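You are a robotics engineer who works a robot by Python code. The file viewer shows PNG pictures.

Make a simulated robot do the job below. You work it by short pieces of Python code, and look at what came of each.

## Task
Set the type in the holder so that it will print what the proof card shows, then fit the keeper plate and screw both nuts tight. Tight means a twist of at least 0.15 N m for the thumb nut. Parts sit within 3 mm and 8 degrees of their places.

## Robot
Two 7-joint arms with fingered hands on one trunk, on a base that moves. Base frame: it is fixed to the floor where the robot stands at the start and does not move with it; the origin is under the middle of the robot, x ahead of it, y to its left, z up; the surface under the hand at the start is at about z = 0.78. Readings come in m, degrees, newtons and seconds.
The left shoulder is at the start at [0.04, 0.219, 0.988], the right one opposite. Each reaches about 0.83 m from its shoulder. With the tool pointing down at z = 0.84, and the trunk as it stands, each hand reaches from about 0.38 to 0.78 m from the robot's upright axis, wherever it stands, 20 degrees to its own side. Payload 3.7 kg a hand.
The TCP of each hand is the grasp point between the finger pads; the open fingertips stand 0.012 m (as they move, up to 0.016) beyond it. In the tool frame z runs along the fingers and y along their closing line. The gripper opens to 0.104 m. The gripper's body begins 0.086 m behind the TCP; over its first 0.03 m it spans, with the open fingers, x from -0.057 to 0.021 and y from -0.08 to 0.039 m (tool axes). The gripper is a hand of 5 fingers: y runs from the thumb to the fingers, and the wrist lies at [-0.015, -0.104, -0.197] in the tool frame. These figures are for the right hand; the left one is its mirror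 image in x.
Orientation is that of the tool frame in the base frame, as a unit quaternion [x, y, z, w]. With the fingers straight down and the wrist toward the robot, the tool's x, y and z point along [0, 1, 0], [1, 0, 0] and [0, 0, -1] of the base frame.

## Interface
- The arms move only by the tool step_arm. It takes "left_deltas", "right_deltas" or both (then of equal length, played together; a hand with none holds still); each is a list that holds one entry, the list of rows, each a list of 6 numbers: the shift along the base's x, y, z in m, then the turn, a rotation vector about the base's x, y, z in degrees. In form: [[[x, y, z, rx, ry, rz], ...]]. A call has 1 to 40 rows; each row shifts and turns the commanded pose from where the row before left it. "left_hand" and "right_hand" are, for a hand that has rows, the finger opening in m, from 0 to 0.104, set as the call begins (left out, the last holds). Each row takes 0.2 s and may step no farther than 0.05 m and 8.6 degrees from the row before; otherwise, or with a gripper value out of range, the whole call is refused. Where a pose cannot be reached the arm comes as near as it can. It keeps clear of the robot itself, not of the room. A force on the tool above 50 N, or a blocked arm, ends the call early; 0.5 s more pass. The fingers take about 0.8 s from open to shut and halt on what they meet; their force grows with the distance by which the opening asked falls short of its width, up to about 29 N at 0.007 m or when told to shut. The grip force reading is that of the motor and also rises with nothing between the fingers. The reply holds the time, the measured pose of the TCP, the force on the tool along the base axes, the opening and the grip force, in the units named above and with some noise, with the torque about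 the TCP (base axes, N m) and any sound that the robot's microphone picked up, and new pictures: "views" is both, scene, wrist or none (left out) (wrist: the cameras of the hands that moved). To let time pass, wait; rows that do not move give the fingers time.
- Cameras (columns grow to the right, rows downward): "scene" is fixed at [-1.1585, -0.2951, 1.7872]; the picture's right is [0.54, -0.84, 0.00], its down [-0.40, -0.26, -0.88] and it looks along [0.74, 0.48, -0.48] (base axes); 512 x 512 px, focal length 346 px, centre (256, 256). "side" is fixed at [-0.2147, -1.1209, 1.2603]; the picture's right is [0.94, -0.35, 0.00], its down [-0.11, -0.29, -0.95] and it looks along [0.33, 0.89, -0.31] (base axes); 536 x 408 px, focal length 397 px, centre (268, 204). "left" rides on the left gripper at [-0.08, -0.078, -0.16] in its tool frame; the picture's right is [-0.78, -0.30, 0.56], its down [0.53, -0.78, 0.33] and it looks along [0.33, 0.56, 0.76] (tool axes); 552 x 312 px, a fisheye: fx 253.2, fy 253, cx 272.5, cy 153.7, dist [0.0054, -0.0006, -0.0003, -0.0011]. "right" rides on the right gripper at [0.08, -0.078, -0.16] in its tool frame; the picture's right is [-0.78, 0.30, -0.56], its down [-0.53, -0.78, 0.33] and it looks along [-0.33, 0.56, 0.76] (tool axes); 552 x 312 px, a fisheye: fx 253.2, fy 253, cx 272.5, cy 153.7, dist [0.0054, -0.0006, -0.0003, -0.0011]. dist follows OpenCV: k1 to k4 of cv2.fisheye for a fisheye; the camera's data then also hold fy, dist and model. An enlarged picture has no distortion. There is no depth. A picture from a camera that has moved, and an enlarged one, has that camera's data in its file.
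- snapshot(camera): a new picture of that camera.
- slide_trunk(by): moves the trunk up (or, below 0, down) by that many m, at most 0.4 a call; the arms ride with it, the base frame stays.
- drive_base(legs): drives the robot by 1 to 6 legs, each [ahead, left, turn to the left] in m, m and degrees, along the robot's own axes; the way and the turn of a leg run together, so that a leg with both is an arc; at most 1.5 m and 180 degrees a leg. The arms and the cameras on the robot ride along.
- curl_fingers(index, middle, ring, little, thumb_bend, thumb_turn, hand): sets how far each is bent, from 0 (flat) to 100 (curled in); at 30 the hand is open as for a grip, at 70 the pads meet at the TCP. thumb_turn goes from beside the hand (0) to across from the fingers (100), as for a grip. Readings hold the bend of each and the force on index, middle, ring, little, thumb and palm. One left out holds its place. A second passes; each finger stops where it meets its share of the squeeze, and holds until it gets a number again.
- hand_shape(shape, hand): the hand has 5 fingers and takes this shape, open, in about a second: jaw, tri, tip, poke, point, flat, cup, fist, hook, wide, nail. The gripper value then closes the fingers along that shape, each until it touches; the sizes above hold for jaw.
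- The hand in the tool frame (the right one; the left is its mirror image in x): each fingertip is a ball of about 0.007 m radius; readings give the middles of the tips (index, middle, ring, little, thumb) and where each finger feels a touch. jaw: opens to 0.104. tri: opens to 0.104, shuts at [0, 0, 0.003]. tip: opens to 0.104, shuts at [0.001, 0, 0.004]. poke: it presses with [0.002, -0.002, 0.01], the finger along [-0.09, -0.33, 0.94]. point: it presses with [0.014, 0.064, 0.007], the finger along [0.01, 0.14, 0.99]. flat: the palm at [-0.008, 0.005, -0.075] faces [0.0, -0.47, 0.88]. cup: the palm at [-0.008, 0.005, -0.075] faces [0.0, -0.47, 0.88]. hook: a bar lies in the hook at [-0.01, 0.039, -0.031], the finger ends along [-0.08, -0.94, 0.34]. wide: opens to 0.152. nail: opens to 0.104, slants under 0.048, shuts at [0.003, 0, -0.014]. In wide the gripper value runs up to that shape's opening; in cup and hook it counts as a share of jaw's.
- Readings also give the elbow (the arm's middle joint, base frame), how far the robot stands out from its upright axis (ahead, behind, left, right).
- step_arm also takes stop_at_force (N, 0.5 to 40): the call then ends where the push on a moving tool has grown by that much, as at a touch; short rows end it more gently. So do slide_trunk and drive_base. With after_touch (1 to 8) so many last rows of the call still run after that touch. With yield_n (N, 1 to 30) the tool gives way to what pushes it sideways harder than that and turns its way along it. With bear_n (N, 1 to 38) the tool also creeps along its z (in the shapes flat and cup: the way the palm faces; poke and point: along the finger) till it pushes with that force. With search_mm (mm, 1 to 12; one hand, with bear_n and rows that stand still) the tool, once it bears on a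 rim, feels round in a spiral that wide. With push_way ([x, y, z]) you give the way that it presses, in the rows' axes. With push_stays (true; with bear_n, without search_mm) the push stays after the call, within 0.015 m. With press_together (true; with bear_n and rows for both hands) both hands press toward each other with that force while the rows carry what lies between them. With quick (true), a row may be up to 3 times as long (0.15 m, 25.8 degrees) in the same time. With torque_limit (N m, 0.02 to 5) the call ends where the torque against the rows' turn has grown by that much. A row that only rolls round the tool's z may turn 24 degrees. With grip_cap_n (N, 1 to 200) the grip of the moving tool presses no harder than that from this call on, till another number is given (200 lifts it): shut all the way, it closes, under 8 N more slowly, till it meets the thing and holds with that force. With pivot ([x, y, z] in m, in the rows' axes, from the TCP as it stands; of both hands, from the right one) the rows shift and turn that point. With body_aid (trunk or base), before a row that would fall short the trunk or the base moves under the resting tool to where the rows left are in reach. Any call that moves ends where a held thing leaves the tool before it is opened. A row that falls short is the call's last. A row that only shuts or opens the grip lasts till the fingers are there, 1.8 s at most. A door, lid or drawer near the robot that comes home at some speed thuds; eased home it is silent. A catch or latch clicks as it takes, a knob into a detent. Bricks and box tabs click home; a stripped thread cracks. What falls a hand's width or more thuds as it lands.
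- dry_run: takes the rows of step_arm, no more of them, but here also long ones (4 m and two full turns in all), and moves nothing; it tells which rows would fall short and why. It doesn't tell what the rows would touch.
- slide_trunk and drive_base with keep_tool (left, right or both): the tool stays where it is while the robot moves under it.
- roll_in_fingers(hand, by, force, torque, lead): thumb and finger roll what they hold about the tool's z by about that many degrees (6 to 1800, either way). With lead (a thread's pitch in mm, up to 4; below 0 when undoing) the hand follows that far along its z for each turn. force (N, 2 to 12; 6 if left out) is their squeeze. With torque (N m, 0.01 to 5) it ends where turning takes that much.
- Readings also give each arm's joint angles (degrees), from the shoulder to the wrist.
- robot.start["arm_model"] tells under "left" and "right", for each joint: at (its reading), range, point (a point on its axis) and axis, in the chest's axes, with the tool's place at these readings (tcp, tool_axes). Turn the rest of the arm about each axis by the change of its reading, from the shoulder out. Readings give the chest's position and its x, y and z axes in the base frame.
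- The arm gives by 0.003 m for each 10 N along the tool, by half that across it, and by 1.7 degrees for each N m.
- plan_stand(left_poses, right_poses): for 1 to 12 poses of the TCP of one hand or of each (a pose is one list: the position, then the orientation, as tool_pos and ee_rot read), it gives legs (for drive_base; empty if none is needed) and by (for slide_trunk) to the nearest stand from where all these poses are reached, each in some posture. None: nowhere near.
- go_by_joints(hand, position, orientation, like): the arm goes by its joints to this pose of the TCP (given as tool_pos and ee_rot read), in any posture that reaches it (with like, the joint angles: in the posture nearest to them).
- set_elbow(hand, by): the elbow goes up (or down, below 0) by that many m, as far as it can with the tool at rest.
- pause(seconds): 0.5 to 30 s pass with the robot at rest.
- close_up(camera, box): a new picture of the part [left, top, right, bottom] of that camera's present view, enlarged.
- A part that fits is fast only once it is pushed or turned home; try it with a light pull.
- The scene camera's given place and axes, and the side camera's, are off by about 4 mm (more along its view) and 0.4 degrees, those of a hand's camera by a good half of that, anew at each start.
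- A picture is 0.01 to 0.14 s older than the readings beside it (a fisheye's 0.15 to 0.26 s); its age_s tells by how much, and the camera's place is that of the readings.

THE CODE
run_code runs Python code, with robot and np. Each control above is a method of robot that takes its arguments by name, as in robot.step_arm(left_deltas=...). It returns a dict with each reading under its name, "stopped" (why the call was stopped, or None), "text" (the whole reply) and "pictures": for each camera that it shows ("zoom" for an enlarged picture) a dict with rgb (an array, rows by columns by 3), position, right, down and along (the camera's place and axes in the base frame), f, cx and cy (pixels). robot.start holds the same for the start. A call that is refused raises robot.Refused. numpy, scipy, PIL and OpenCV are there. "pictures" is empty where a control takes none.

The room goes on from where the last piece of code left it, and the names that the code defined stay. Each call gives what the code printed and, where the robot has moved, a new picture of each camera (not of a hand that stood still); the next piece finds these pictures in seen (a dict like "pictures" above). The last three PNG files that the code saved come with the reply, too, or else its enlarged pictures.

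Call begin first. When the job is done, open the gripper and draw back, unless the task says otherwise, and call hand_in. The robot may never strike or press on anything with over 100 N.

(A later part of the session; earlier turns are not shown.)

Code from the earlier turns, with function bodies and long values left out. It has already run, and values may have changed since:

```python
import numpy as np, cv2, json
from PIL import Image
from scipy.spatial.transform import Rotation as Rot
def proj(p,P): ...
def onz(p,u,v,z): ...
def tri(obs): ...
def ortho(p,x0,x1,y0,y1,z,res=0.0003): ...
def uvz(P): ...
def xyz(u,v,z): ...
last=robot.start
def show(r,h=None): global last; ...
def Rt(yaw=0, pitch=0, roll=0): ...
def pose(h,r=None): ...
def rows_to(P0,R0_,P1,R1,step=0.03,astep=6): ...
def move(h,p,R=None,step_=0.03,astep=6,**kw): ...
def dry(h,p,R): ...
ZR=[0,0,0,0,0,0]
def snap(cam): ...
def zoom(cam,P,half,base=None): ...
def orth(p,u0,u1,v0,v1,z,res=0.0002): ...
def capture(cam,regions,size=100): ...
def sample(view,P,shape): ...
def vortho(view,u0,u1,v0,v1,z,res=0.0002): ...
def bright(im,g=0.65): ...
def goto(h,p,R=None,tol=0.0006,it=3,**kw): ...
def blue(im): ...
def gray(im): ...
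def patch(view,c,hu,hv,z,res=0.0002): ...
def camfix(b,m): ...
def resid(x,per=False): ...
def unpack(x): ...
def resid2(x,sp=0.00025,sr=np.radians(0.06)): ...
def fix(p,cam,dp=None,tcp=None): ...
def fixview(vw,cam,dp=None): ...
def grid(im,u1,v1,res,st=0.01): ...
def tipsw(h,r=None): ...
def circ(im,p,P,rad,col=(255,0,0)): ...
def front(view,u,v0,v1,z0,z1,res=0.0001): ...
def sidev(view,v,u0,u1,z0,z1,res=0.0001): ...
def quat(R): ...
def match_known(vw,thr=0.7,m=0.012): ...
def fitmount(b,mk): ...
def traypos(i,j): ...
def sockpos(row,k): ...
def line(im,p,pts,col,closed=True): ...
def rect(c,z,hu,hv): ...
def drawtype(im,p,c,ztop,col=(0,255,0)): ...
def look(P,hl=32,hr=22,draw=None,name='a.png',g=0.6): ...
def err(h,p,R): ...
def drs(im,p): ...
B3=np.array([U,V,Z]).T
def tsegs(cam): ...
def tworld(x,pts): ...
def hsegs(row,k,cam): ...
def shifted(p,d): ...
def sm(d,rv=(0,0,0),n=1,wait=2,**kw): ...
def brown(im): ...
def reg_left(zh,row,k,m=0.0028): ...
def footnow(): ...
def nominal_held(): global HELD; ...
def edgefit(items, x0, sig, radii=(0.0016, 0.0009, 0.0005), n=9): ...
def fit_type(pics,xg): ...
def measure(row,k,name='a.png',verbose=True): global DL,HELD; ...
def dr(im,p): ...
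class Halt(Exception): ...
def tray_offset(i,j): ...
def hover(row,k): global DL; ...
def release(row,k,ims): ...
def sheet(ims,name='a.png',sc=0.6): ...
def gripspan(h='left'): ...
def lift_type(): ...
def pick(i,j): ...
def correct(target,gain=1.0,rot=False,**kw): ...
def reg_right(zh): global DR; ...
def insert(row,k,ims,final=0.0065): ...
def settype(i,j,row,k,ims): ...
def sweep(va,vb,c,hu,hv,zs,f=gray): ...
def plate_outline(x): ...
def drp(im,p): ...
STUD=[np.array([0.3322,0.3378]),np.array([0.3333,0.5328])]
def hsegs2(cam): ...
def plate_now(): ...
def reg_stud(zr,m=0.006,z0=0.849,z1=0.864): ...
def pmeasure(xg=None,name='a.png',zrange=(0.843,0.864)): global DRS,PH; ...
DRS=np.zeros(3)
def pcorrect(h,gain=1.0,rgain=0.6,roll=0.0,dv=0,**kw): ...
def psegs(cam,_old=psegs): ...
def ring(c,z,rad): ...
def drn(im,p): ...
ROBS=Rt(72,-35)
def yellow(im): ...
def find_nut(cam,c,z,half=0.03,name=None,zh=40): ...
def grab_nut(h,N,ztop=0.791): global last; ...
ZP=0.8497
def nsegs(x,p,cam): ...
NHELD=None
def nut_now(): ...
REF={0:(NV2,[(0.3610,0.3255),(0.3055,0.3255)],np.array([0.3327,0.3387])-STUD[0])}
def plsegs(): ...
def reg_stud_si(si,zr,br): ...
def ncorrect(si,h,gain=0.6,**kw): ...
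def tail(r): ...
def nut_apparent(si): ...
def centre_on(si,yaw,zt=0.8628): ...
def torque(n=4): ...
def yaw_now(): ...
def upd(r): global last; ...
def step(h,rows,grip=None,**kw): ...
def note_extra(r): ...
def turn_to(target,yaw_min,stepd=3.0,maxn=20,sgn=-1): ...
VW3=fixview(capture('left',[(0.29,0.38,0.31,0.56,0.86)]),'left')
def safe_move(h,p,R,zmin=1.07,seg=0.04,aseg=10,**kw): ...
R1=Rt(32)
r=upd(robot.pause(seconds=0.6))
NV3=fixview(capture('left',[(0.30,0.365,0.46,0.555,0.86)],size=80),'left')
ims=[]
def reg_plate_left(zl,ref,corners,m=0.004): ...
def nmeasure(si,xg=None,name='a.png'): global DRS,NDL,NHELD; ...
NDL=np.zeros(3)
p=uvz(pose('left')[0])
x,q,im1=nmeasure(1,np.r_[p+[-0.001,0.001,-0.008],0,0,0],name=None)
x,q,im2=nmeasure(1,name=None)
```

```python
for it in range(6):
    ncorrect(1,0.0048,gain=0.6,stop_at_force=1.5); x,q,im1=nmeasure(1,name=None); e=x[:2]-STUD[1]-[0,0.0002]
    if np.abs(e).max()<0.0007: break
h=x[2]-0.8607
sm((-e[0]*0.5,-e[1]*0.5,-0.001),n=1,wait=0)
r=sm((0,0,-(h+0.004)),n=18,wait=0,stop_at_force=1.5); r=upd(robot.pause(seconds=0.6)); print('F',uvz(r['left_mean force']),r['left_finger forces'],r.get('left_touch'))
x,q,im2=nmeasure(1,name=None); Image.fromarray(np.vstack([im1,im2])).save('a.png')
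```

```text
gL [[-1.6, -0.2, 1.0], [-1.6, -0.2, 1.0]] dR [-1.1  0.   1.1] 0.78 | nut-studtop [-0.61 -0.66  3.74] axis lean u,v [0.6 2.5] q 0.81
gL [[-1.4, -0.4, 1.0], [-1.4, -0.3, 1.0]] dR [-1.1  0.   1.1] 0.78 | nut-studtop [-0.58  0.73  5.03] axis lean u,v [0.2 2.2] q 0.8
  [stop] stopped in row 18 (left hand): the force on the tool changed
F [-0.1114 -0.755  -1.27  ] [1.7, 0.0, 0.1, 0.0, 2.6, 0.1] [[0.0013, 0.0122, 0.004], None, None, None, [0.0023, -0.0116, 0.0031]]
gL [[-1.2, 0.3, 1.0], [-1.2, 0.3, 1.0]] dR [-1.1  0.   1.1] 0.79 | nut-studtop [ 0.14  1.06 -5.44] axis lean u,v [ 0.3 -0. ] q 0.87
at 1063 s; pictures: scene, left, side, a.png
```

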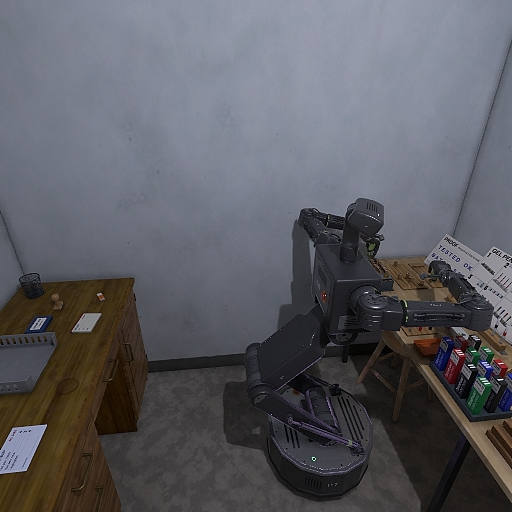

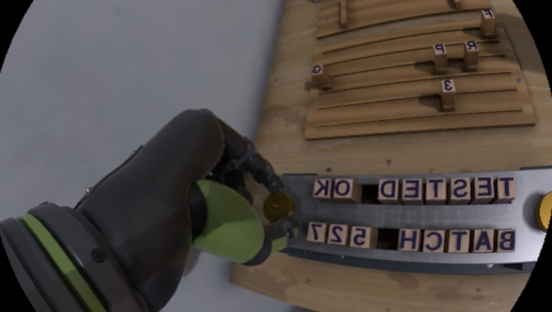

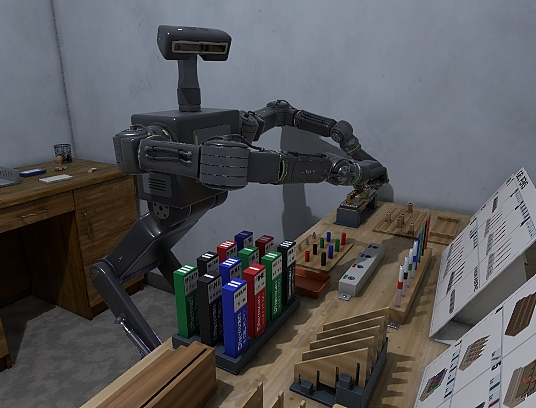

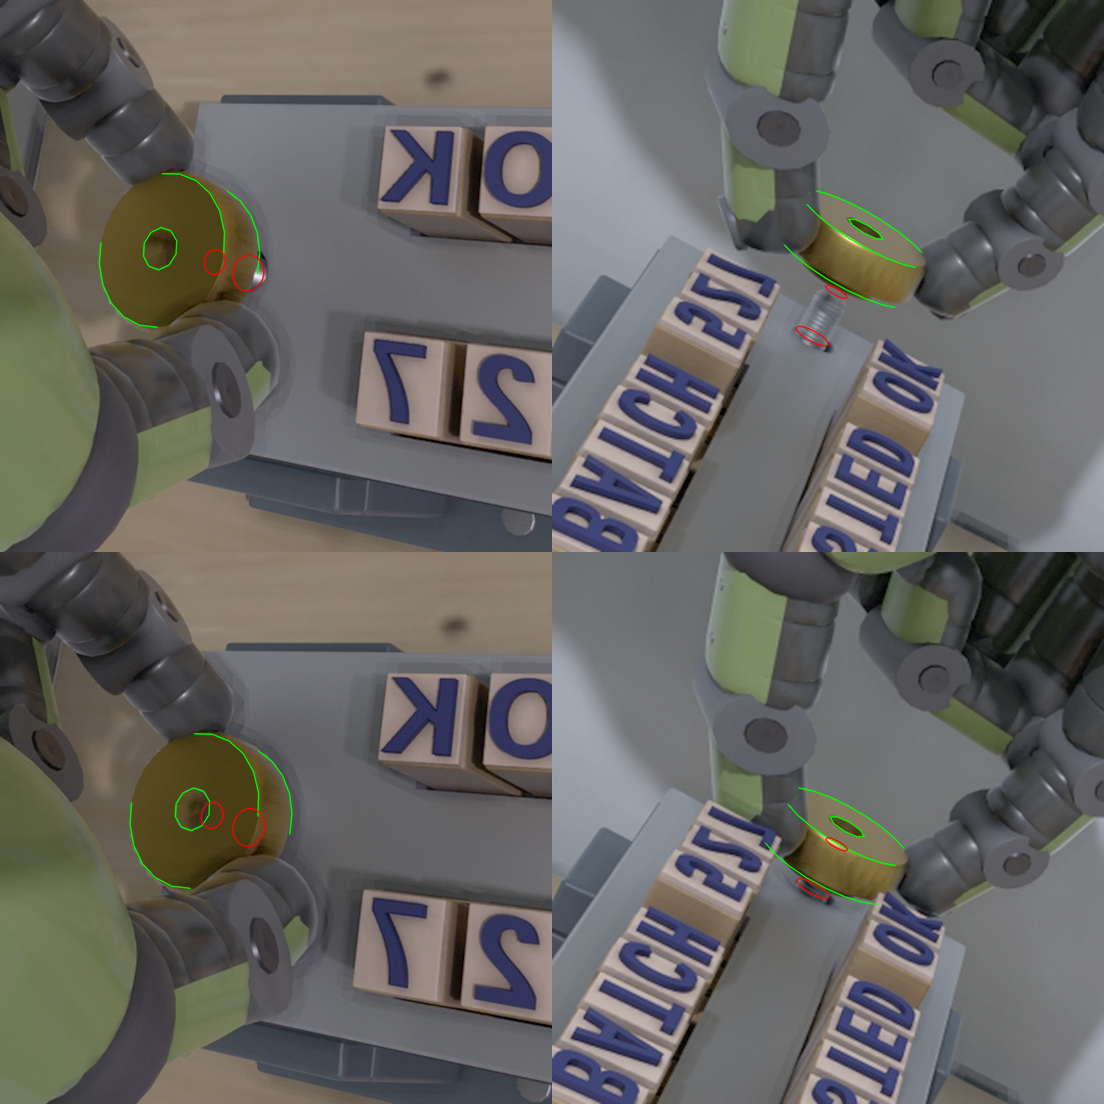

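```python
r=sm((0,0,-0.0012),n=2,wait=1); print(uvz(r['left_contact_force']),uvz(r['left_tool_pos']))
for by in(450,450):
    r=upd(robot.roll_in_fingers(hand='left',by=by,force=6,lead=1.0)); print(r['stopped'],uvz(r['left_tool_pos']),yaw_now(),r['stands out']); upd(robot.pause(seconds=0.5))
    x,q,im=nmeasure(1,xg=x+np.r_[0,0,-0.001,0,0,0])
    if r['stopped']: break
```

```text
[ 0.7291 -0.2201 -0.3   ] [0.3359 0.5284 0.866 ]
   extra: ['fingers rolled: 451.0', 'strokes: 14']
None [0.3357 0.5289 0.8639] 31.768183516299345 [0.555, 0.388, 0.607, 0.343]
gL [[-1.0, -1.5, 1.0], [-0.9, -1.5, 1.0]] dR [-1.   0.   1.1] 0.79 | nut-studtop [ 0.53  0.86 -7.05] axis lean u,v [-0.3 -0.1] q 0.88
   extra: ['fingers rolled: 449.0', 'strokes: 13']
None [0.3355 0.5297 0.8629] 31.768183516299345 [0.555, 0.388, 0.607, 0.343]
gL [[-1.5, 1.0, 1.0], [-1.7, 1.0, 1.0]] dR [-1.1  0.   1.1] 0.79 | nut-studtop [-0.07  1.13 -8.83] axis lean u,v [ 0.  -0.1] q 0.82
at 1121 s; pictures: scene, left, side, a.png
```

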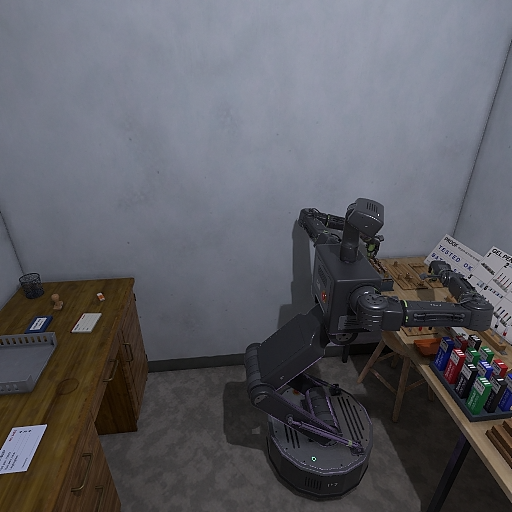

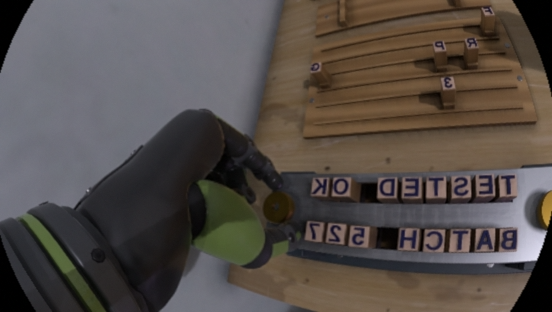

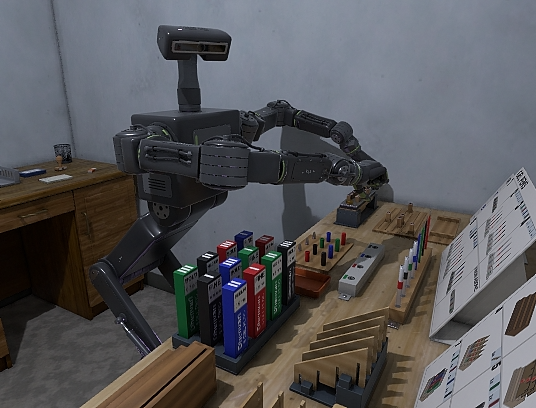

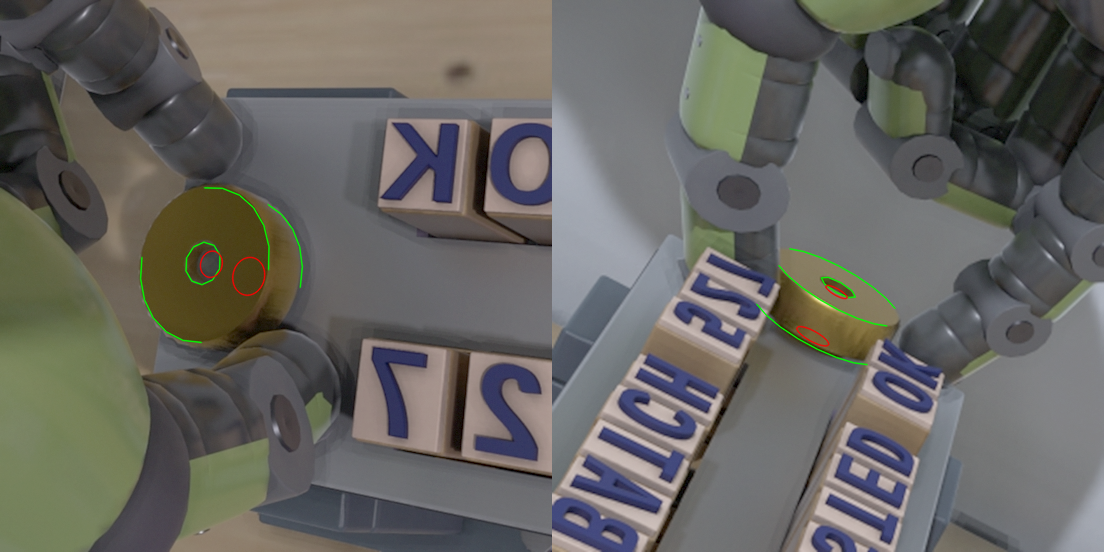

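```python
def recentre(si,zt=0.8632,n=6,tol=0.001):
    for it in range(n):
        upd(robot.pause(seconds=0.5)); q,ok,im=nut_apparent(si); mid=uvz(tipsw('left'))[[0,4]].mean(0); e=np.r_[q-mid[:2],zt-uvz(pose('left')[0])[2]]
        print(' centring',np.round(e*1000,1),round(ok,2),last['left_finger forces'])
        if np.abs(e).max()<tol or it==n-1: break
        sm(e*0.5)
step('left',[ZR]*2,grip=0.033); recentre(1)
r=upd(robot.roll_in_fingers(hand='left',by=450,force=6,lead=0.5)); print(r['stopped'],uvz(r['left_tool_pos']),yaw_now(),r['stands out']); upd(robot.pause(seconds=0.5))
x,q,im=nmeasure(1,xg=x+np.r_[0,0,-0.0005,0,0,0])
```

```text
centring [-3.8  4.6  0.3] 1.0 [0.1, 0.1, 0.0, 0.0, 0.1, 0.0]
 centring [-2.2  1.2 -0.2] 1.0 [0.0, 0.0, 0.1, 0.0, 0.0, 0.0]
 centring [-0.9  3.2 -0.7] 1.0 [0.1, 0.0, 0.1, 0.0, 0.0, 0.0]
 centring [-1.9 -1.4 -0.4] 1.0 [0.0, 0.0, 0.0, 0.0, 0.1, 0.0]
 centring [ 2.3 -0.4 -0.3] 1.0 [0.0, 0.1, 0.0, 0.0, 0.0, 0.1]
 centring [ 2.3 -0.4 -0.4] 1.0 [0.0, 0.0, 0.0, 0.0, 0.1, 0.0]
   extra: ['fingers rolled: 448.0', 'strokes: 13']
None [0.3327 0.5332 0.8626] 31.76817281183445 [0.555, 0.388, 0.611, 0.343]
gL [[-0.4, -1.1, 1.0], [-0.5, -1.0, 1.0]] dR [-1.   0.   0.5] 0.75 | nut-studtop [ 0.26  0.9  -9.23] axis lean u,v [ 0.1 -0.3] q 0.85
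at 1158 s; pictures: scene, left, side, a.png
```

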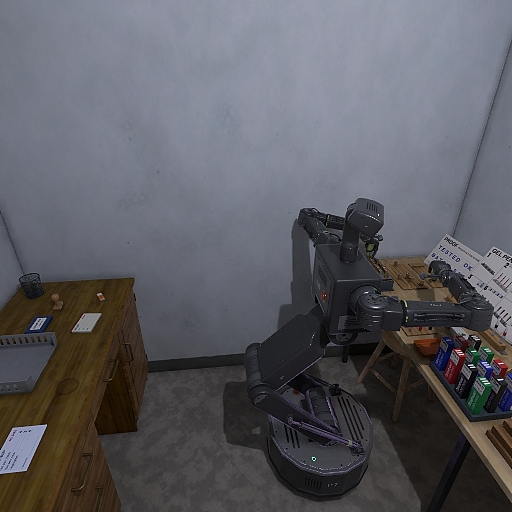

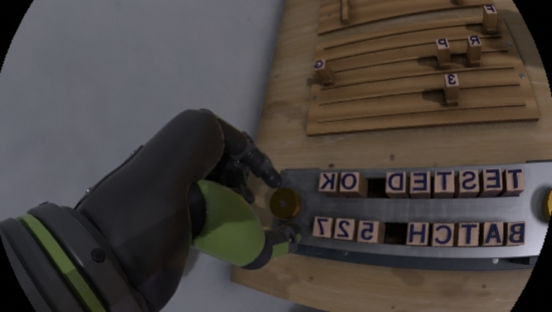

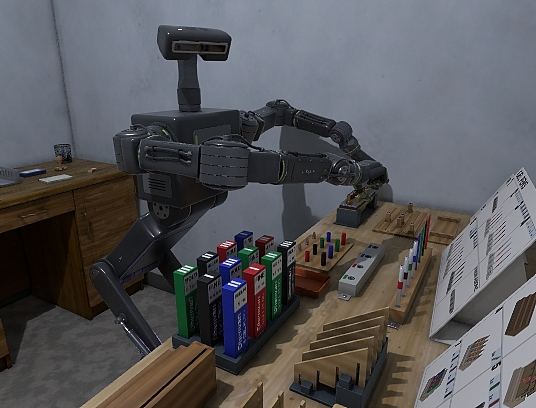

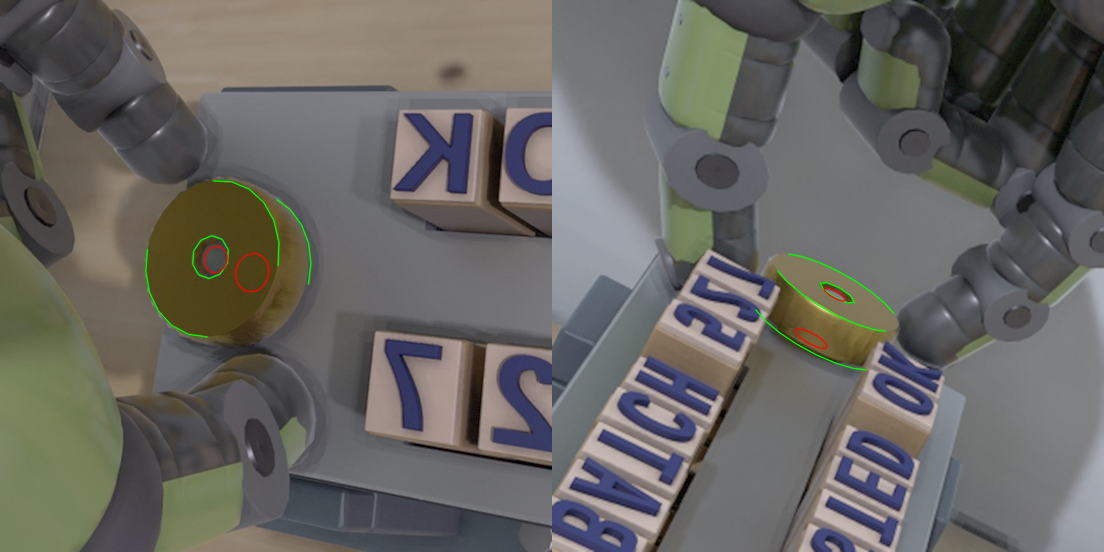

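```python
step('left',[ZR]*2,grip=0.033); recentre(1,zt=0.863,tol=0.0012)
print('free',torque(4))
r=step('left',[ZR]*4,grip=0.0,grip_cap_n=18); T0,F=torque(); print('gripped',T0,F,last['left_finger forces'],last.get('left_touch'))
log=turn_to(0.20,3,stepd=2.5); print(torque(6),last['stands out'])
```

```text
centring [ 1.1 -1.3  0.4] 1.0 [0.0, 0.0, 0.0, 0.1, 0.1, 0.1]
 centring [ 1.1 -1.3  0.4] 1.0 [0.1, 0.0, 0.0, 0.0, 0.1, 0.0]
 centring [-0.1  1.3 -0.5] 1.0 [0.0, 0.1, 0.0, 0.0, 0.0, 0.0]
 centring [ 0.  -2.3  0.7] 1.0 [0.0, 0.2, 0.0, 0.0, 0.0, 0.0]
 centring [-0.1  0.3 -0.3] 1.0 [0.0, 0.1, 0.0, 0.0, 0.1, 0.1]
free (0.02, array([ 0.124 ,  0.1244, -0.145 ]))
gripped 0.12 [-0.7325  2.4291  0.1975] [17.7, 0.0, 0.1, 0.1, 16.5, 0.0] [[-0.0019, 0.0116, 0.0036], None, None, None, [0.0, -0.0132, 0.0027]]
yaw 29.4 Tz -0.01 -0.01 F [ 1.4 -1.7 -0.1] ff [15.4, 0.0, 0.0, 0.0, 14.1, 0.0] touch [-0.0031, 0.011, 0.0043] [-0.002, -0.0119, 0.0034]
yaw 26.3 Tz -0.02 0.015 F [10.5 -9.6 -0. ] ff [13.2, 0.1, 0.0, 0.1, 10.7, 0.0] touch [0.0006, 0.0039, 0.0037] [-0.0032, -0.0032, 0.0021]
(0.0016666666666666663, array([10.4908, -9.5992, -0.1567])) [0.556, 0.387, 0.606, 0.344]
at 1177 s; pictures: scene, left, side, 2178_zoom.png, 2182_zoom.png, 2186_zoom.png
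```

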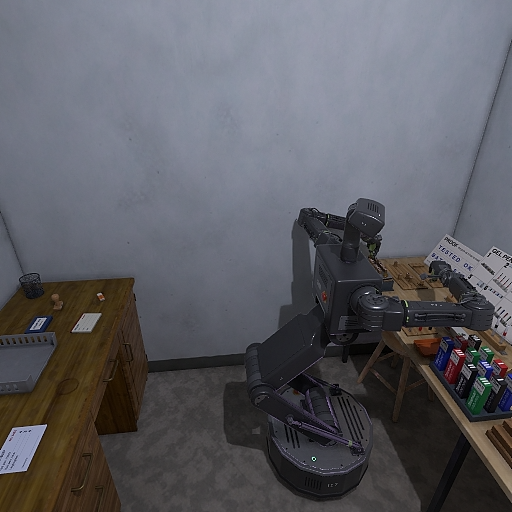

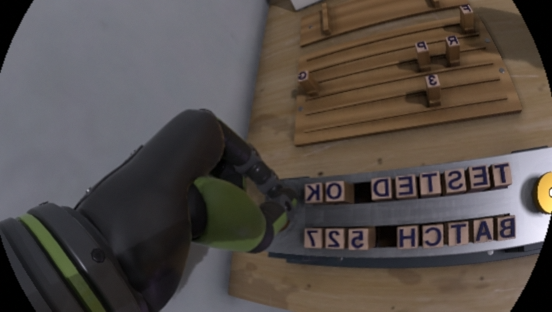

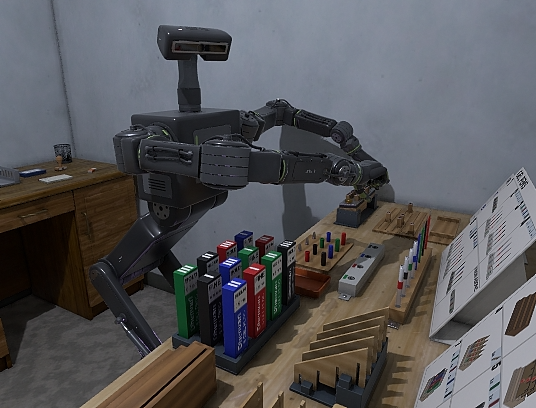

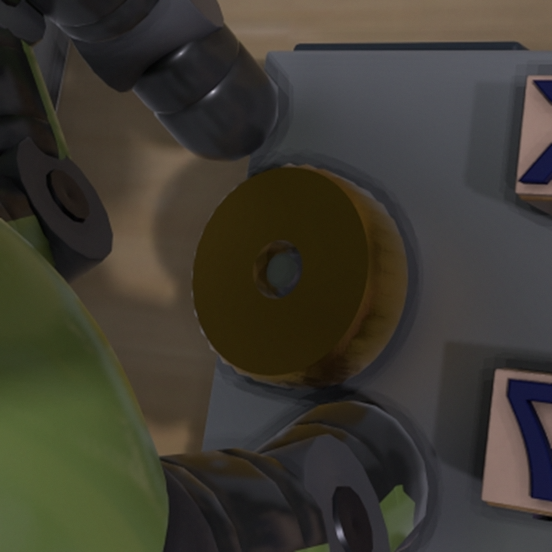

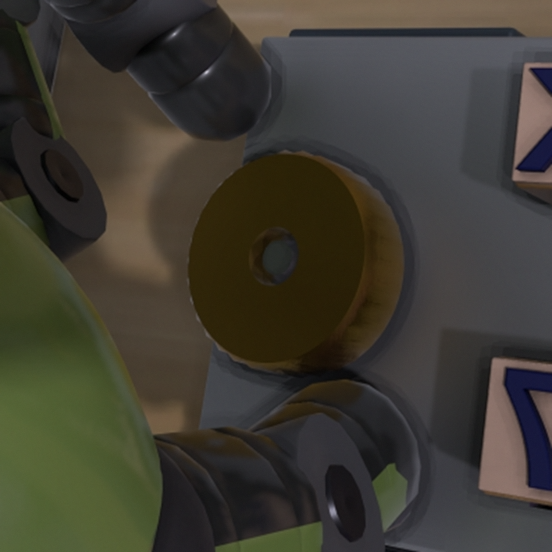

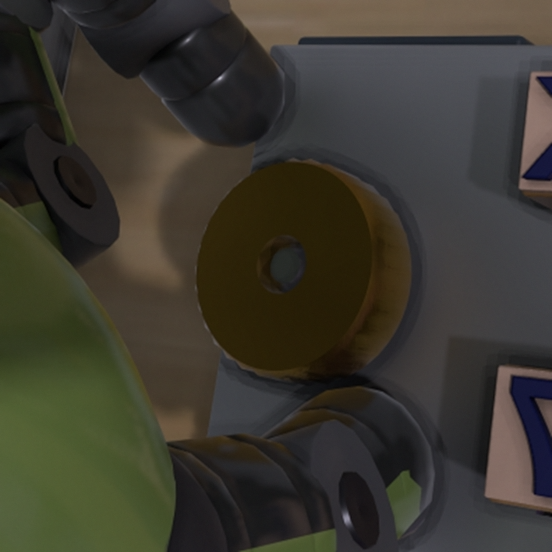

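```python
r=step('left',[ZR]*4,grip=0.034,grip_cap_n=6); T,F=torque(2); print(T,F,last['left_finger forces'])
sm((0,0,0.04),n=5,wait=0)
r=upd(robot.hand_shape(shape='tri',hand='left')); r=step('left',[ZR]*3,grip=0.033); print(r['left_fingertips'])
def pinch_mid(h='left'):
    t=uvz(tipsw(h))
    if last[h+'_shape']=='tri':
        a=(t[0]+t[1])/2; w=a-t[4]; w/=np.linalg.norm(w); return (a+t[4])/2+w*0.001
    return (t[0]+t[4])/2
def recentre(si,zt=0.8632,n=6,tol=0.001):
    for it in range(n):
        upd(robot.pause(seconds=0.5)); q,ok,im=nut_apparent(si); mid=pinch_mid(); e=np.r_[q-mid[:2],zt-uvz(pose('left')[0])[2]]
        print(' centring',np.round(e*1000,1),round(ok,2),last['left_finger forces'])
        if np.abs(e).max()<tol or it==n-1: break
        sm(e*0.45)
def centre_on(si,yaw,zt=0.8628,tol=0.0012):
    st=STUD[si]; R=Rt(yaw)
    move('left',(st[0],st[1],0.90),R,grip=0.033)
    r=move('left',(st[0],st[1],0.876),R,step_=0.005,stop_at_force=3); upd(robot.pause(seconds=0.5))
    q,ok,im=nut_apparent(si); e=q-pinch_mid()[:2]
    r=sm((e[0]*0.6,e[1]*0.6,zt+0.001-uvz(pose('left')[0])[2]),n=8,wait=1,stop_at_force=2.5)
    recentre(si,zt,tol=tol)
centre_on(1,30,zt=0.863)
print('free',torque(3))
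r=step('left',[ZR]*4,grip=0.0,grip_cap_n=14); T0,F=torque(); print('gripped',T0,F,last['left_finger forces'],last.get('left_touch'))
ps=look(xyz(*STUD[1],0.858),hl=40,hr=16)
```

```text
-0.03 [ 0.1686 -0.3047 -0.12  ] [0.1, 0.0, 0.1, 0.0, 0.1, 0.1]
[[-0.0085, 0.0234, 0.0034], [0.0085, 0.0236, 0.0041], [0.0253, -0.0075, -0.0561], [0.0363, -0.0074, -0.0622], [-0.0003, -0.0242, 0.0028]]
 centring [ 0.4  1.8 -2.4] 1.0 [0.0, 0.0, 0.0, 0.1, 0.0, 0.0]
 centring [ 2.1 -1.6 -1. ] 1.0 [0.0, 0.1, 0.0, 0.1, 0.0, 0.0]
 centring [-0.4 -1.4 -1.1] 1.0 [0.0, 0.0, 0.0, 0.0, 0.1, 0.1]
 centring [-0.4 -1.5 -1.2] 1.0 [0.0, 0.0, 0.0, 0.0, 0.0, 0.0]
 centring [ 1.   1.3 -0.3] 1.0 [0.0, 0.0, 0.0, 0.1, 0.0, 0.0]
 centring [-0.4  1.5  0.7] 1.0 [0.1, 0.1, 0.0, 0.0, 0.0, 0.0]
free (0.0033333333333333335, array([-0.076 , -0.132 ,  0.0367]))
gripped -0.004999999999999999 [ 0.4451 -1.8225 -0.0575] [3.6, 3.8, 0.0, 0.0, 7.8, 0.0] [[-0.0054, 0.0117, 0.0043], [0.0075, 0.0123, 0.0027], None, None, [0.0011, -0.0118, 0.0029]]
at 1203 s; pictures: scene, left, side, a.png
```

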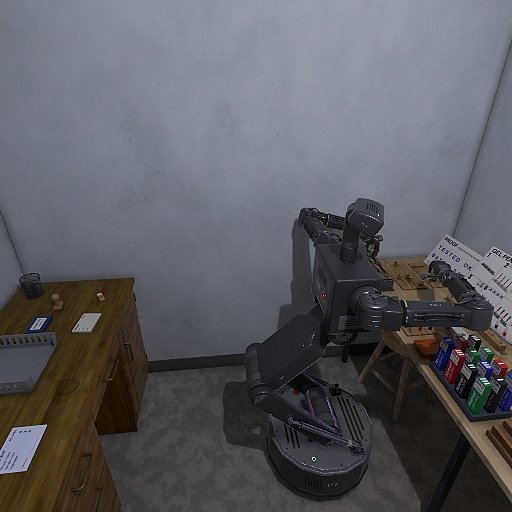

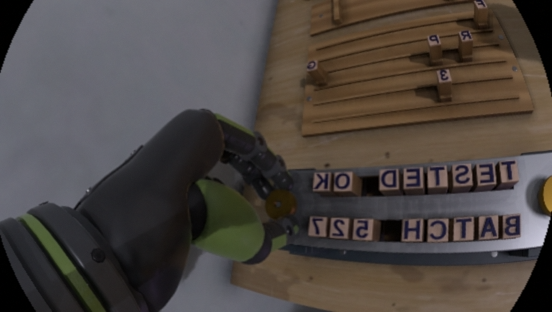

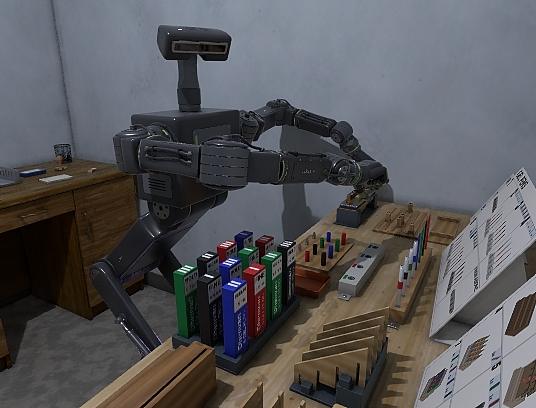

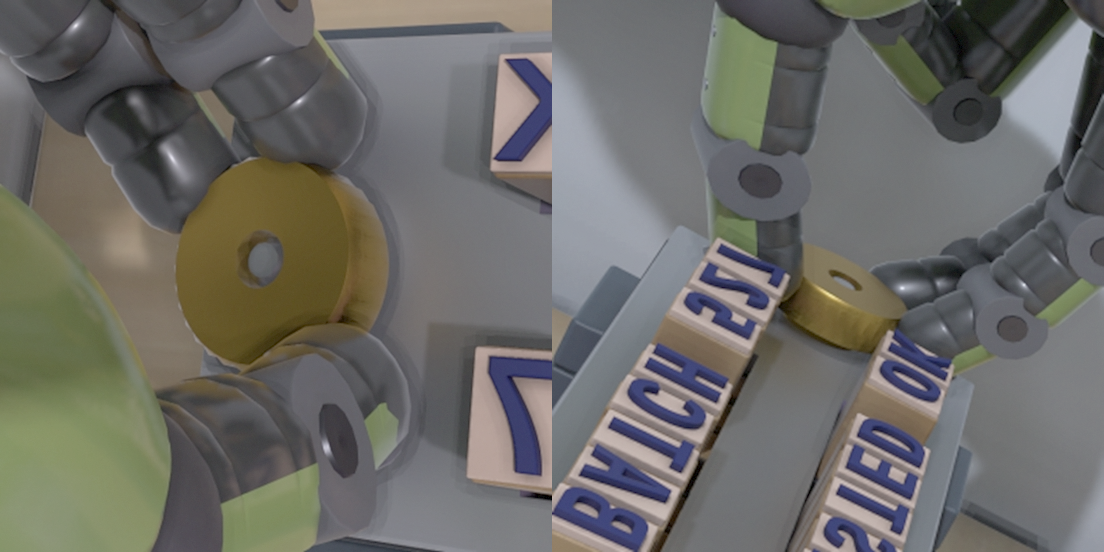

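```python
r=step('left',[ZR]*4,grip=0.0,grip_cap_n=20); T0,F=torque(2); print('gripped',T0,F,last['left_finger forces'],last.get('left_touch'))
def turn_to(target,yaw_min,stepd=3.0,maxn=20):
    log=[]; F=np.zeros(3)
    for i in range(maxn):
        if yaw_now()-stepd<yaw_min: print('end of swing'); break
        d=np.clip(F*0.00015,-0.0006,0.0006)
        r=sm(d,(0,0,-stepd),n=2,wait=0); T1=r['left_torque'][2]; T,F=torque(2)
        t_=last.get('left_touch') or []; print('yaw',round(yaw_now(),1),'Tz',T1,round(T,3),'F',np.round(F,1),'ff',last['left_finger forces'],'touch',[np.round(np.array(a)*1000,1).tolist() for a in t_ if a])
        log.append(T)
        if T>=target or r['stopped'] or np.linalg.norm(F)>9 or last['left_finger forces'][4]<1: break
    return log
log=turn_to(0.21,3,stepd=2.5); print(torque(4),last['stands out'])
```

```text
gripped 0.0 [ 0.3261 -2.7539  0.14  ] [8.8, 9.9, 0.0, 0.0, 17.7, 0.0] [[-0.0054, 0.0104, 0.004], [0.0063, 0.0126, 0.0041], None, None, [0.0007, -0.0105, 0.0018]]
yaw 27.6 Tz 0.01 0.03 F [-0.  -2.9  0.2] ff [8.4, 10.1, 0.0, 0.0, 17.7, 0.1] touch [[-4.8, 11.2, 4.3], [6.5, 12.2, 4.2], [0.4, -11.3, 1.7]]
yaw 25.3 Tz 0.05 0.08 F [ 1.6 -3.2  0. ] ff [8.3, 10.5, 0.0, 0.0, 18.0, 0.0] touch [[-5.2, 10.8, 3.5], [6.7, 11.9, 3.8], [0.3, -10.6, 2.3]]
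yaw 22.7 Tz 0.12 0.105 F [ 0.2 -1.9  0. ] ff [6.6, 11.0, 0.0, 0.1, 17.7, 0.0] touch [[-5.9, 10.5, 3.8], [7.1, 11.3, 3.3], [1.2, -10.4, 2.0]]
yaw 20.4 Tz 0.13 0.13 F [-1.5 -3.   1. ] ff [6.4, 9.8, 0.0, 0.1, 18.4, 0.0] touch [[-7.6, 8.9, 3.1], [8.3, 11.7, 3.4], [0.7, -11.8, 1.4]]
yaw 17.9 Tz 0.14 0.12 F [ 0.3 -2.3  0.2] ff [6.3, 12.5, 0.0, 0.0, 18.4, 0.1] touch [[-5.0, 8.8, 3.7], [6.5, 12.7, 3.5], [1.9, -11.8, 2.4]]
yaw 15.2 Tz 0.15 0.14 F [ 0.  -2.2 -0.1] ff [6.4, 12.3, 0.0, 0.0, 18.2, 0.0] touch [[-5.5, 9.3, 3.2], [6.7, 13.6, 3.0], [2.2, -11.1, 2.6]]
yaw 12.7 Tz 0.12 0.13 F [ 0.1 -1.1  0.2] ff [6.0, 11.9, 0.1, 0.0, 17.3, 0.0] touch [[-6.4, 8.6, 2.9], [6.2, 12.9, 2.3], [1.9, -10.2, 1.9]]
yaw 10.4 Tz 0.18 0.155 F [-2.2 -1.  -1.9] ff [5.3, 10.7, 0.0, 0.0, 17.8, 0.1] touch [[-6.1, 8.5, 2.8], [7.4, 11.8, 3.5], [1.8, -11.0, 1.9]]
yaw 7.9 Tz 0.15 0.175 F [-0.7 -1.  -0.1] ff [6.3, 11.4, 0.1, 0.0, 17.7, 0.0] touch [[-5.9, 8.3, 3.4], [6.2, 13.3, 2.3], [1.5, -11.6, 1.4]]
yaw 5.3 Tz 0.16 0.16 F [ 0.2 -1.  -0.2] ff [6.5, 11.8, 0.0, 0.0, 17.7, 0.1] touch [[-6.5, 9.1, 3.3], [7.3, 13.6, 3.1], [1.6, -10.8, 1.5]]
end of swing
(0.16, array([ 0.5769, -0.9965,  0.0425])) [0.555, 0.388, 0.606, 0.343]
at 1225 s; pictures: scene, left, side
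```

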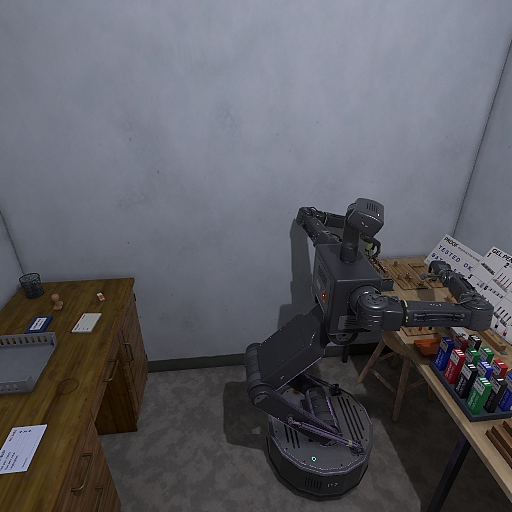

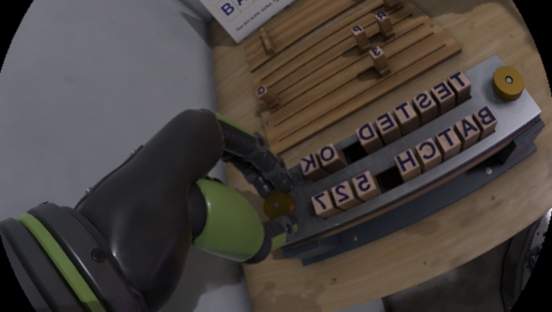

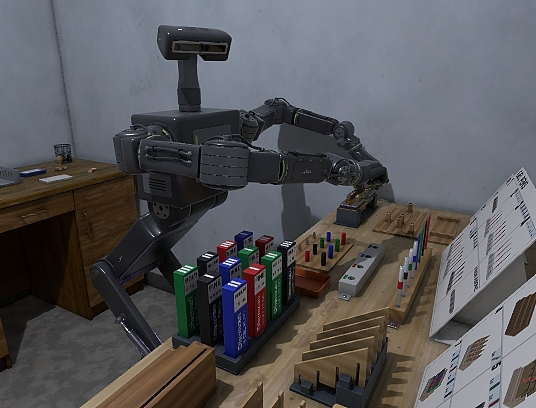

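```python
def swing(si,yaw0,yaw1,target,cap=24):
    r=step('left',[ZR]*3,grip=0.033); sm((0,0,0.018),n=4,wait=0)
    centre_on(si,yaw0,zt=0.863,tol=0.0015)
    print('free',torque(3))
    r=step('left',[ZR]*4,grip=0.0,grip_cap_n=14); r=step('left',[ZR]*4,grip=0.0,grip_cap_n=cap); T0,F=torque(2); print('gripped',T0,F,last['left_finger forces'])
    log=turn_to(target,yaw1,stepd=2.5); print('held',torque(6),last['stands out'])
swing(1,30,2,0.235)
```

```text
centring [ 3.  -1.3 -0.2] 1.0 [0.0, 0.0, 0.0, 0.0, 0.1, 0.1]
 centring [ 0.8  0.9 -0.8] 1.0 [0.0, 0.1, 0.0, 0.1, 0.0, 0.1]
free (0.016666666666666666, array([ 0.1883, -0.0971, -0.0867]))
gripped -0.01 [-1.5376 -1.0857 -0.04  ] [11.3, 11.6, 0.0, 0.0, 22.8, 0.1]
yaw 27.8 Tz 0.03 -0.005 F [-1.3 -0.3 -0.2] ff [11.5, 11.6, 0.1, 0.0, 22.4, 0.0] touch [[-6.9, 11.7, 3.1], [6.4, 10.7, 2.7], [-0.6, -10.3, 3.2]]
yaw 25.3 Tz 0.07 0.08 F [-1.7  0.5  0.1] ff [10.1, 12.2, 0.1, 0.0, 22.1, 0.0] touch [[-7.6, 11.8, 4.3], [6.0, 10.7, 4.1], [-1.4, -9.8, 3.1]]
yaw 22.7 Tz 0.1 0.125 F [-0.4  0.1  0. ] ff [11.1, 12.8, 0.0, 0.0, 22.5, 0.0] touch [[-8.0, 12.3, 4.3], [6.3, 12.0, 4.1], [-0.7, -10.4, 2.4]]
yaw 20.4 Tz 0.15 0.125 F [ 0.6 -1.2  0.1] ff [12.1, 12.0, 0.1, 0.0, 21.7, 0.0] touch [[-7.9, 11.6, 3.8], [6.9, 10.4, 3.2], [-0.9, -9.8, 2.9]]
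yaw 17.7 Tz 0.19 0.21 F [-1.1 -0.8  0.2] ff [10.4, 14.8, 0.1, 0.1, 23.0, 0.0] touch [[-6.7, 10.9, 3.4], [6.7, 11.2, 3.6], [0.3, -11.4, 2.5]]
yaw 15.5 Tz 0.22 0.205 F [ 0.2 -0.4  0.2] ff [11.2, 14.2, 0.1, 0.0, 22.0, 0.0] touch [[-7.4, 12.2, 2.8], [7.1, 10.6, 2.7], [0.4, -10.7, 2.8]]
yaw 13.0 Tz 0.16 0.19 F [1.3 1.7 0.1] ff [11.2, 15.4, 0.0, 0.0, 21.4, 0.0] touch [[-6.9, 12.1, 2.8], [7.3, 12.2, 4.5], [-0.3, -10.7, 3.4]]
yaw 10.3 Tz 0.21 0.21 F [ 1.3  0.4 -0.1] ff [11.7, 14.6, 0.0, 0.0, 21.7, 0.1] touch [[-7.0, 11.7, 3.1], [7.2, 11.2, 3.8], [0.1, -11.1, 2.7]]
yaw 7.8 Tz 0.16 0.21 F [1.3 0.9 0.2] ff [11.7, 15.5, 0.0, 0.0, 21.5, 0.1] touch [[-7.1, 12.2, 3.1], [6.5, 12.1, 3.4], [0.6, -11.1, 2.8]]
yaw 5.6 Tz 0.2 0.195 F [-1.  -0.   0.8] ff [11.2, 14.0, 0.1, 0.0, 22.8, 0.0] touch [[-7.1, 11.8, 2.4], [6.2, 10.9, 3.1], [0.4, -10.7, 3.2]]
yaw 3.1 Tz 0.2 0.22 F [-1.5 -1.3  0.1] ff [11.4, 13.8, 0.0, 0.0, 23.3, 0.1] touch [[-8.7, 12.8, 3.0], [6.7, 11.0, 3.6], [0.8, -10.4, 3.4]]
end of swing
held (0.20833333333333334, array([-1.9112, -1.3857,  0.0317])) [0.555, 0.389, 0.609, 0.343]
at 1264 s; pictures: scene, side, 2301_zoom.png, 2305_zoom.png, 2309_zoom.png
```

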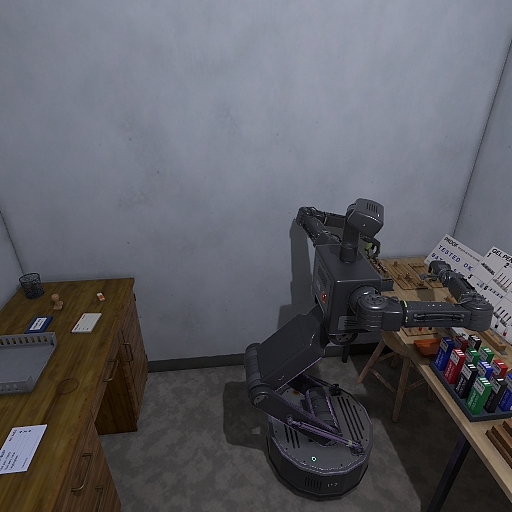

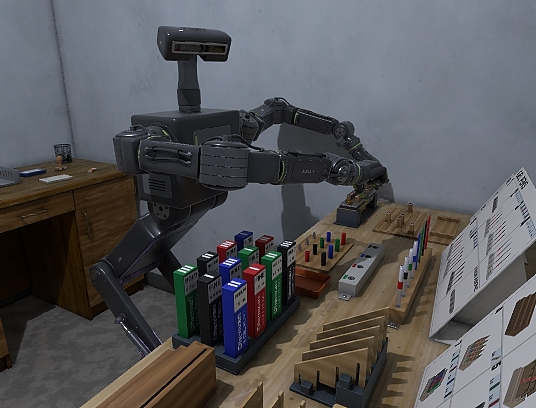

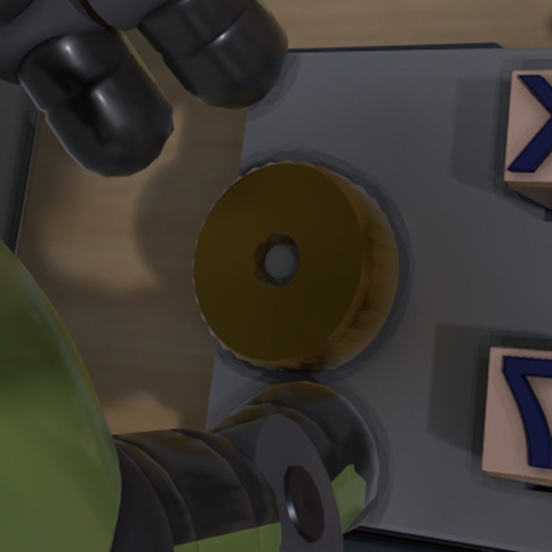

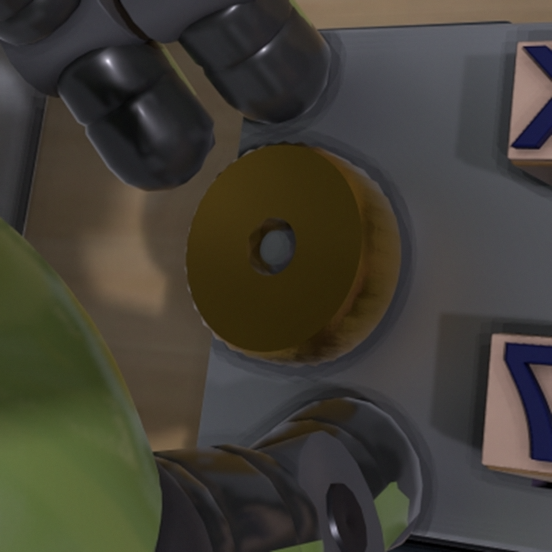

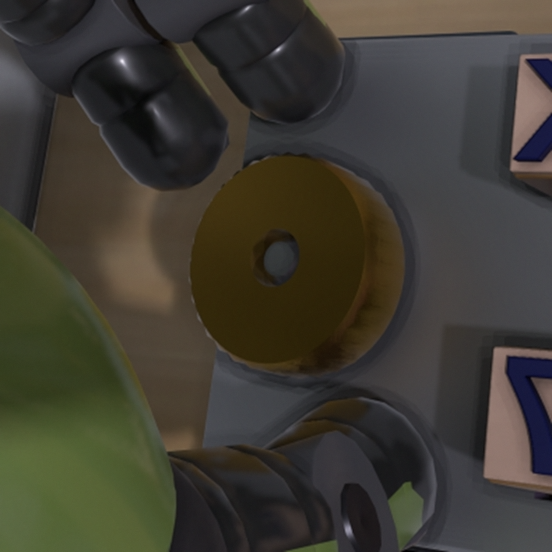

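```python
swing(1,30,3,0.235,cap=26)
r=step('left',[ZR]*3,grip=0.033); print(r['left_finger forces']); sm((0,0,0.05),n=6,wait=0)
r=safe_move('right',(0.44,0.11,0.95),ROBS,zmin=1.08,seg=0.03); show(r,'right')
move('left',(STUD[0][0],STUD[0][1],0.915),Rt(15),step_=0.02)
centre_on(0,15,zt=0.863,tol=0.0015)
print('free',torque(3))
r=step('left',[ZR]*4,grip=0.0,grip_cap_n=14); r=step('left',[ZR]*4,grip=0.0,grip_cap_n=26); T0,F=torque(2); print('gripped',T0,F,last['left_finger forces'])
ps=look(xyz(*STUD[0],0.858),hl=40,hr=18)
```

```text
centring [-0.6  0.5 -1.3] 1.0 [0.0, 0.1, 0.0, 0.0, 0.1, 0.1]
free (0.003333333333333334, array([0.1358, 0.2863, 0.06  ]))
gripped 0.005 [-1.9364  0.2281  0.185 ] [9.7, 7.4, 0.1, 0.1, 16.7, 0.0]
yaw 27.4 Tz 0.04 0.055 F [-1.   3.1  0.1] ff [15.0, 12.2, 0.1, 0.0, 22.5, 0.0] touch [[-8.4, 12.0, 3.8], [5.7, 10.5, 5.4], [-0.6, -12.7, 2.9]]
yaw 25.3 Tz 0.1 0.07 F [-1.4  4.   0.1] ff [15.2, 12.7, 0.1, 0.0, 22.7, 0.0] touch [[-8.0, 12.0, 4.0], [5.5, 9.6, 5.7], [-1.9, -12.1, 3.4]]
yaw 22.4 Tz 0.05 0.03 F [-0.1  0.9 -0. ] ff [15.4, 11.9, 0.0, 0.1, 22.3, 0.0] touch [[-8.1, 11.4, 3.3], [6.1, 10.2, 4.9], [-1.2, -10.5, 2.4]]
yaw 19.8 Tz 0.0 -0.015 F [ 0.6 -0.8 -0.5] ff [17.2, 12.0, 0.0, 0.0, 22.5, 0.0] touch [[-7.2, 12.3, 3.5], [6.9, 9.8, 4.5], [-0.7, -11.0, 3.2]]
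yaw 17.5 Tz 0.08 0.1 F [ 0.3  0.6 -0.9] ff [17.4, 14.1, 0.0, 0.0, 22.9, 0.1] touch [[-5.9, 12.2, 4.0], [6.4, 10.2, 4.0], [-1.0, -11.3, 3.2]]
yaw 15.4 Tz 0.19 0.22 F [-0.   2.5 -0.4] ff [17.6, 13.5, 0.0, 0.0, 22.9, 0.0] touch [[-6.0, 13.1, 3.8], [6.4, 10.0, 4.5], [1.1, -11.2, 1.9]]
yaw 13.0 Tz 0.22 0.205 F [-0.3  3.9 -0.7] ff [17.4, 14.3, 0.0, 0.0, 22.8, 0.0] touch [[-6.1, 12.8, 3.4], [6.0, 9.8, 3.8], [1.1, -11.7, 1.6]]
yaw 10.4 Tz 0.24 0.23 F [-1.1  2.3  0.3] ff [17.2, 13.7, 0.0, 0.0, 23.7, 0.1] touch [[-5.7, 12.5, 3.6], [5.6, 9.3, 4.1], [1.1, -11.7, 1.8]]
yaw 7.6 Tz 0.1 0.09 F [9.  6.7 2.7] ff [13.3, 0.0, 0.1, 0.0, 0.1, 0.0] touch [[-6.8, 8.0, 8.7]]
held (0.11166666666666665, array([8.8953, 6.5821, 2.61  ])) [0.556, 0.39, 0.613, 0.343]
[0.1, 0.0, 0.0, 0.0, 0.0, 0.1]
t 1308.4 stopped None
right uvz [0.4401 0.1096 0.9494] q [0.535, 0.79, 0.247, 0.17] F [ 0.1779 -0.4103 -0.5   ] w 0.0313 g 0.1 elbow [ 0.2657 -0.3503  1.0809] J [89.9, 25.5, -95.9, 95.7, 102.1, -12.4, -13.7]
 centring [ 1.6 -0.2 -1. ] 1.0 [0.0, 0.0, 0.1, 0.0, 0.0, 0.1]
 centring [ 0.   0.2 -0.8] 0.99 [0.0, 0.1, 0.1, 0.0, 0.1, 0.0]
free (0.0033333333333333335, array([-0.0207, -0.061 , -0.07  ]))
gripped -0.060000000000000005 [-0.6134  0.7236 -0.1   ] [11.8, 15.0, 0.0, 0.1, 24.1, 0.0]
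at 1322 s; pictures: scene, right, left, side, a.png
```

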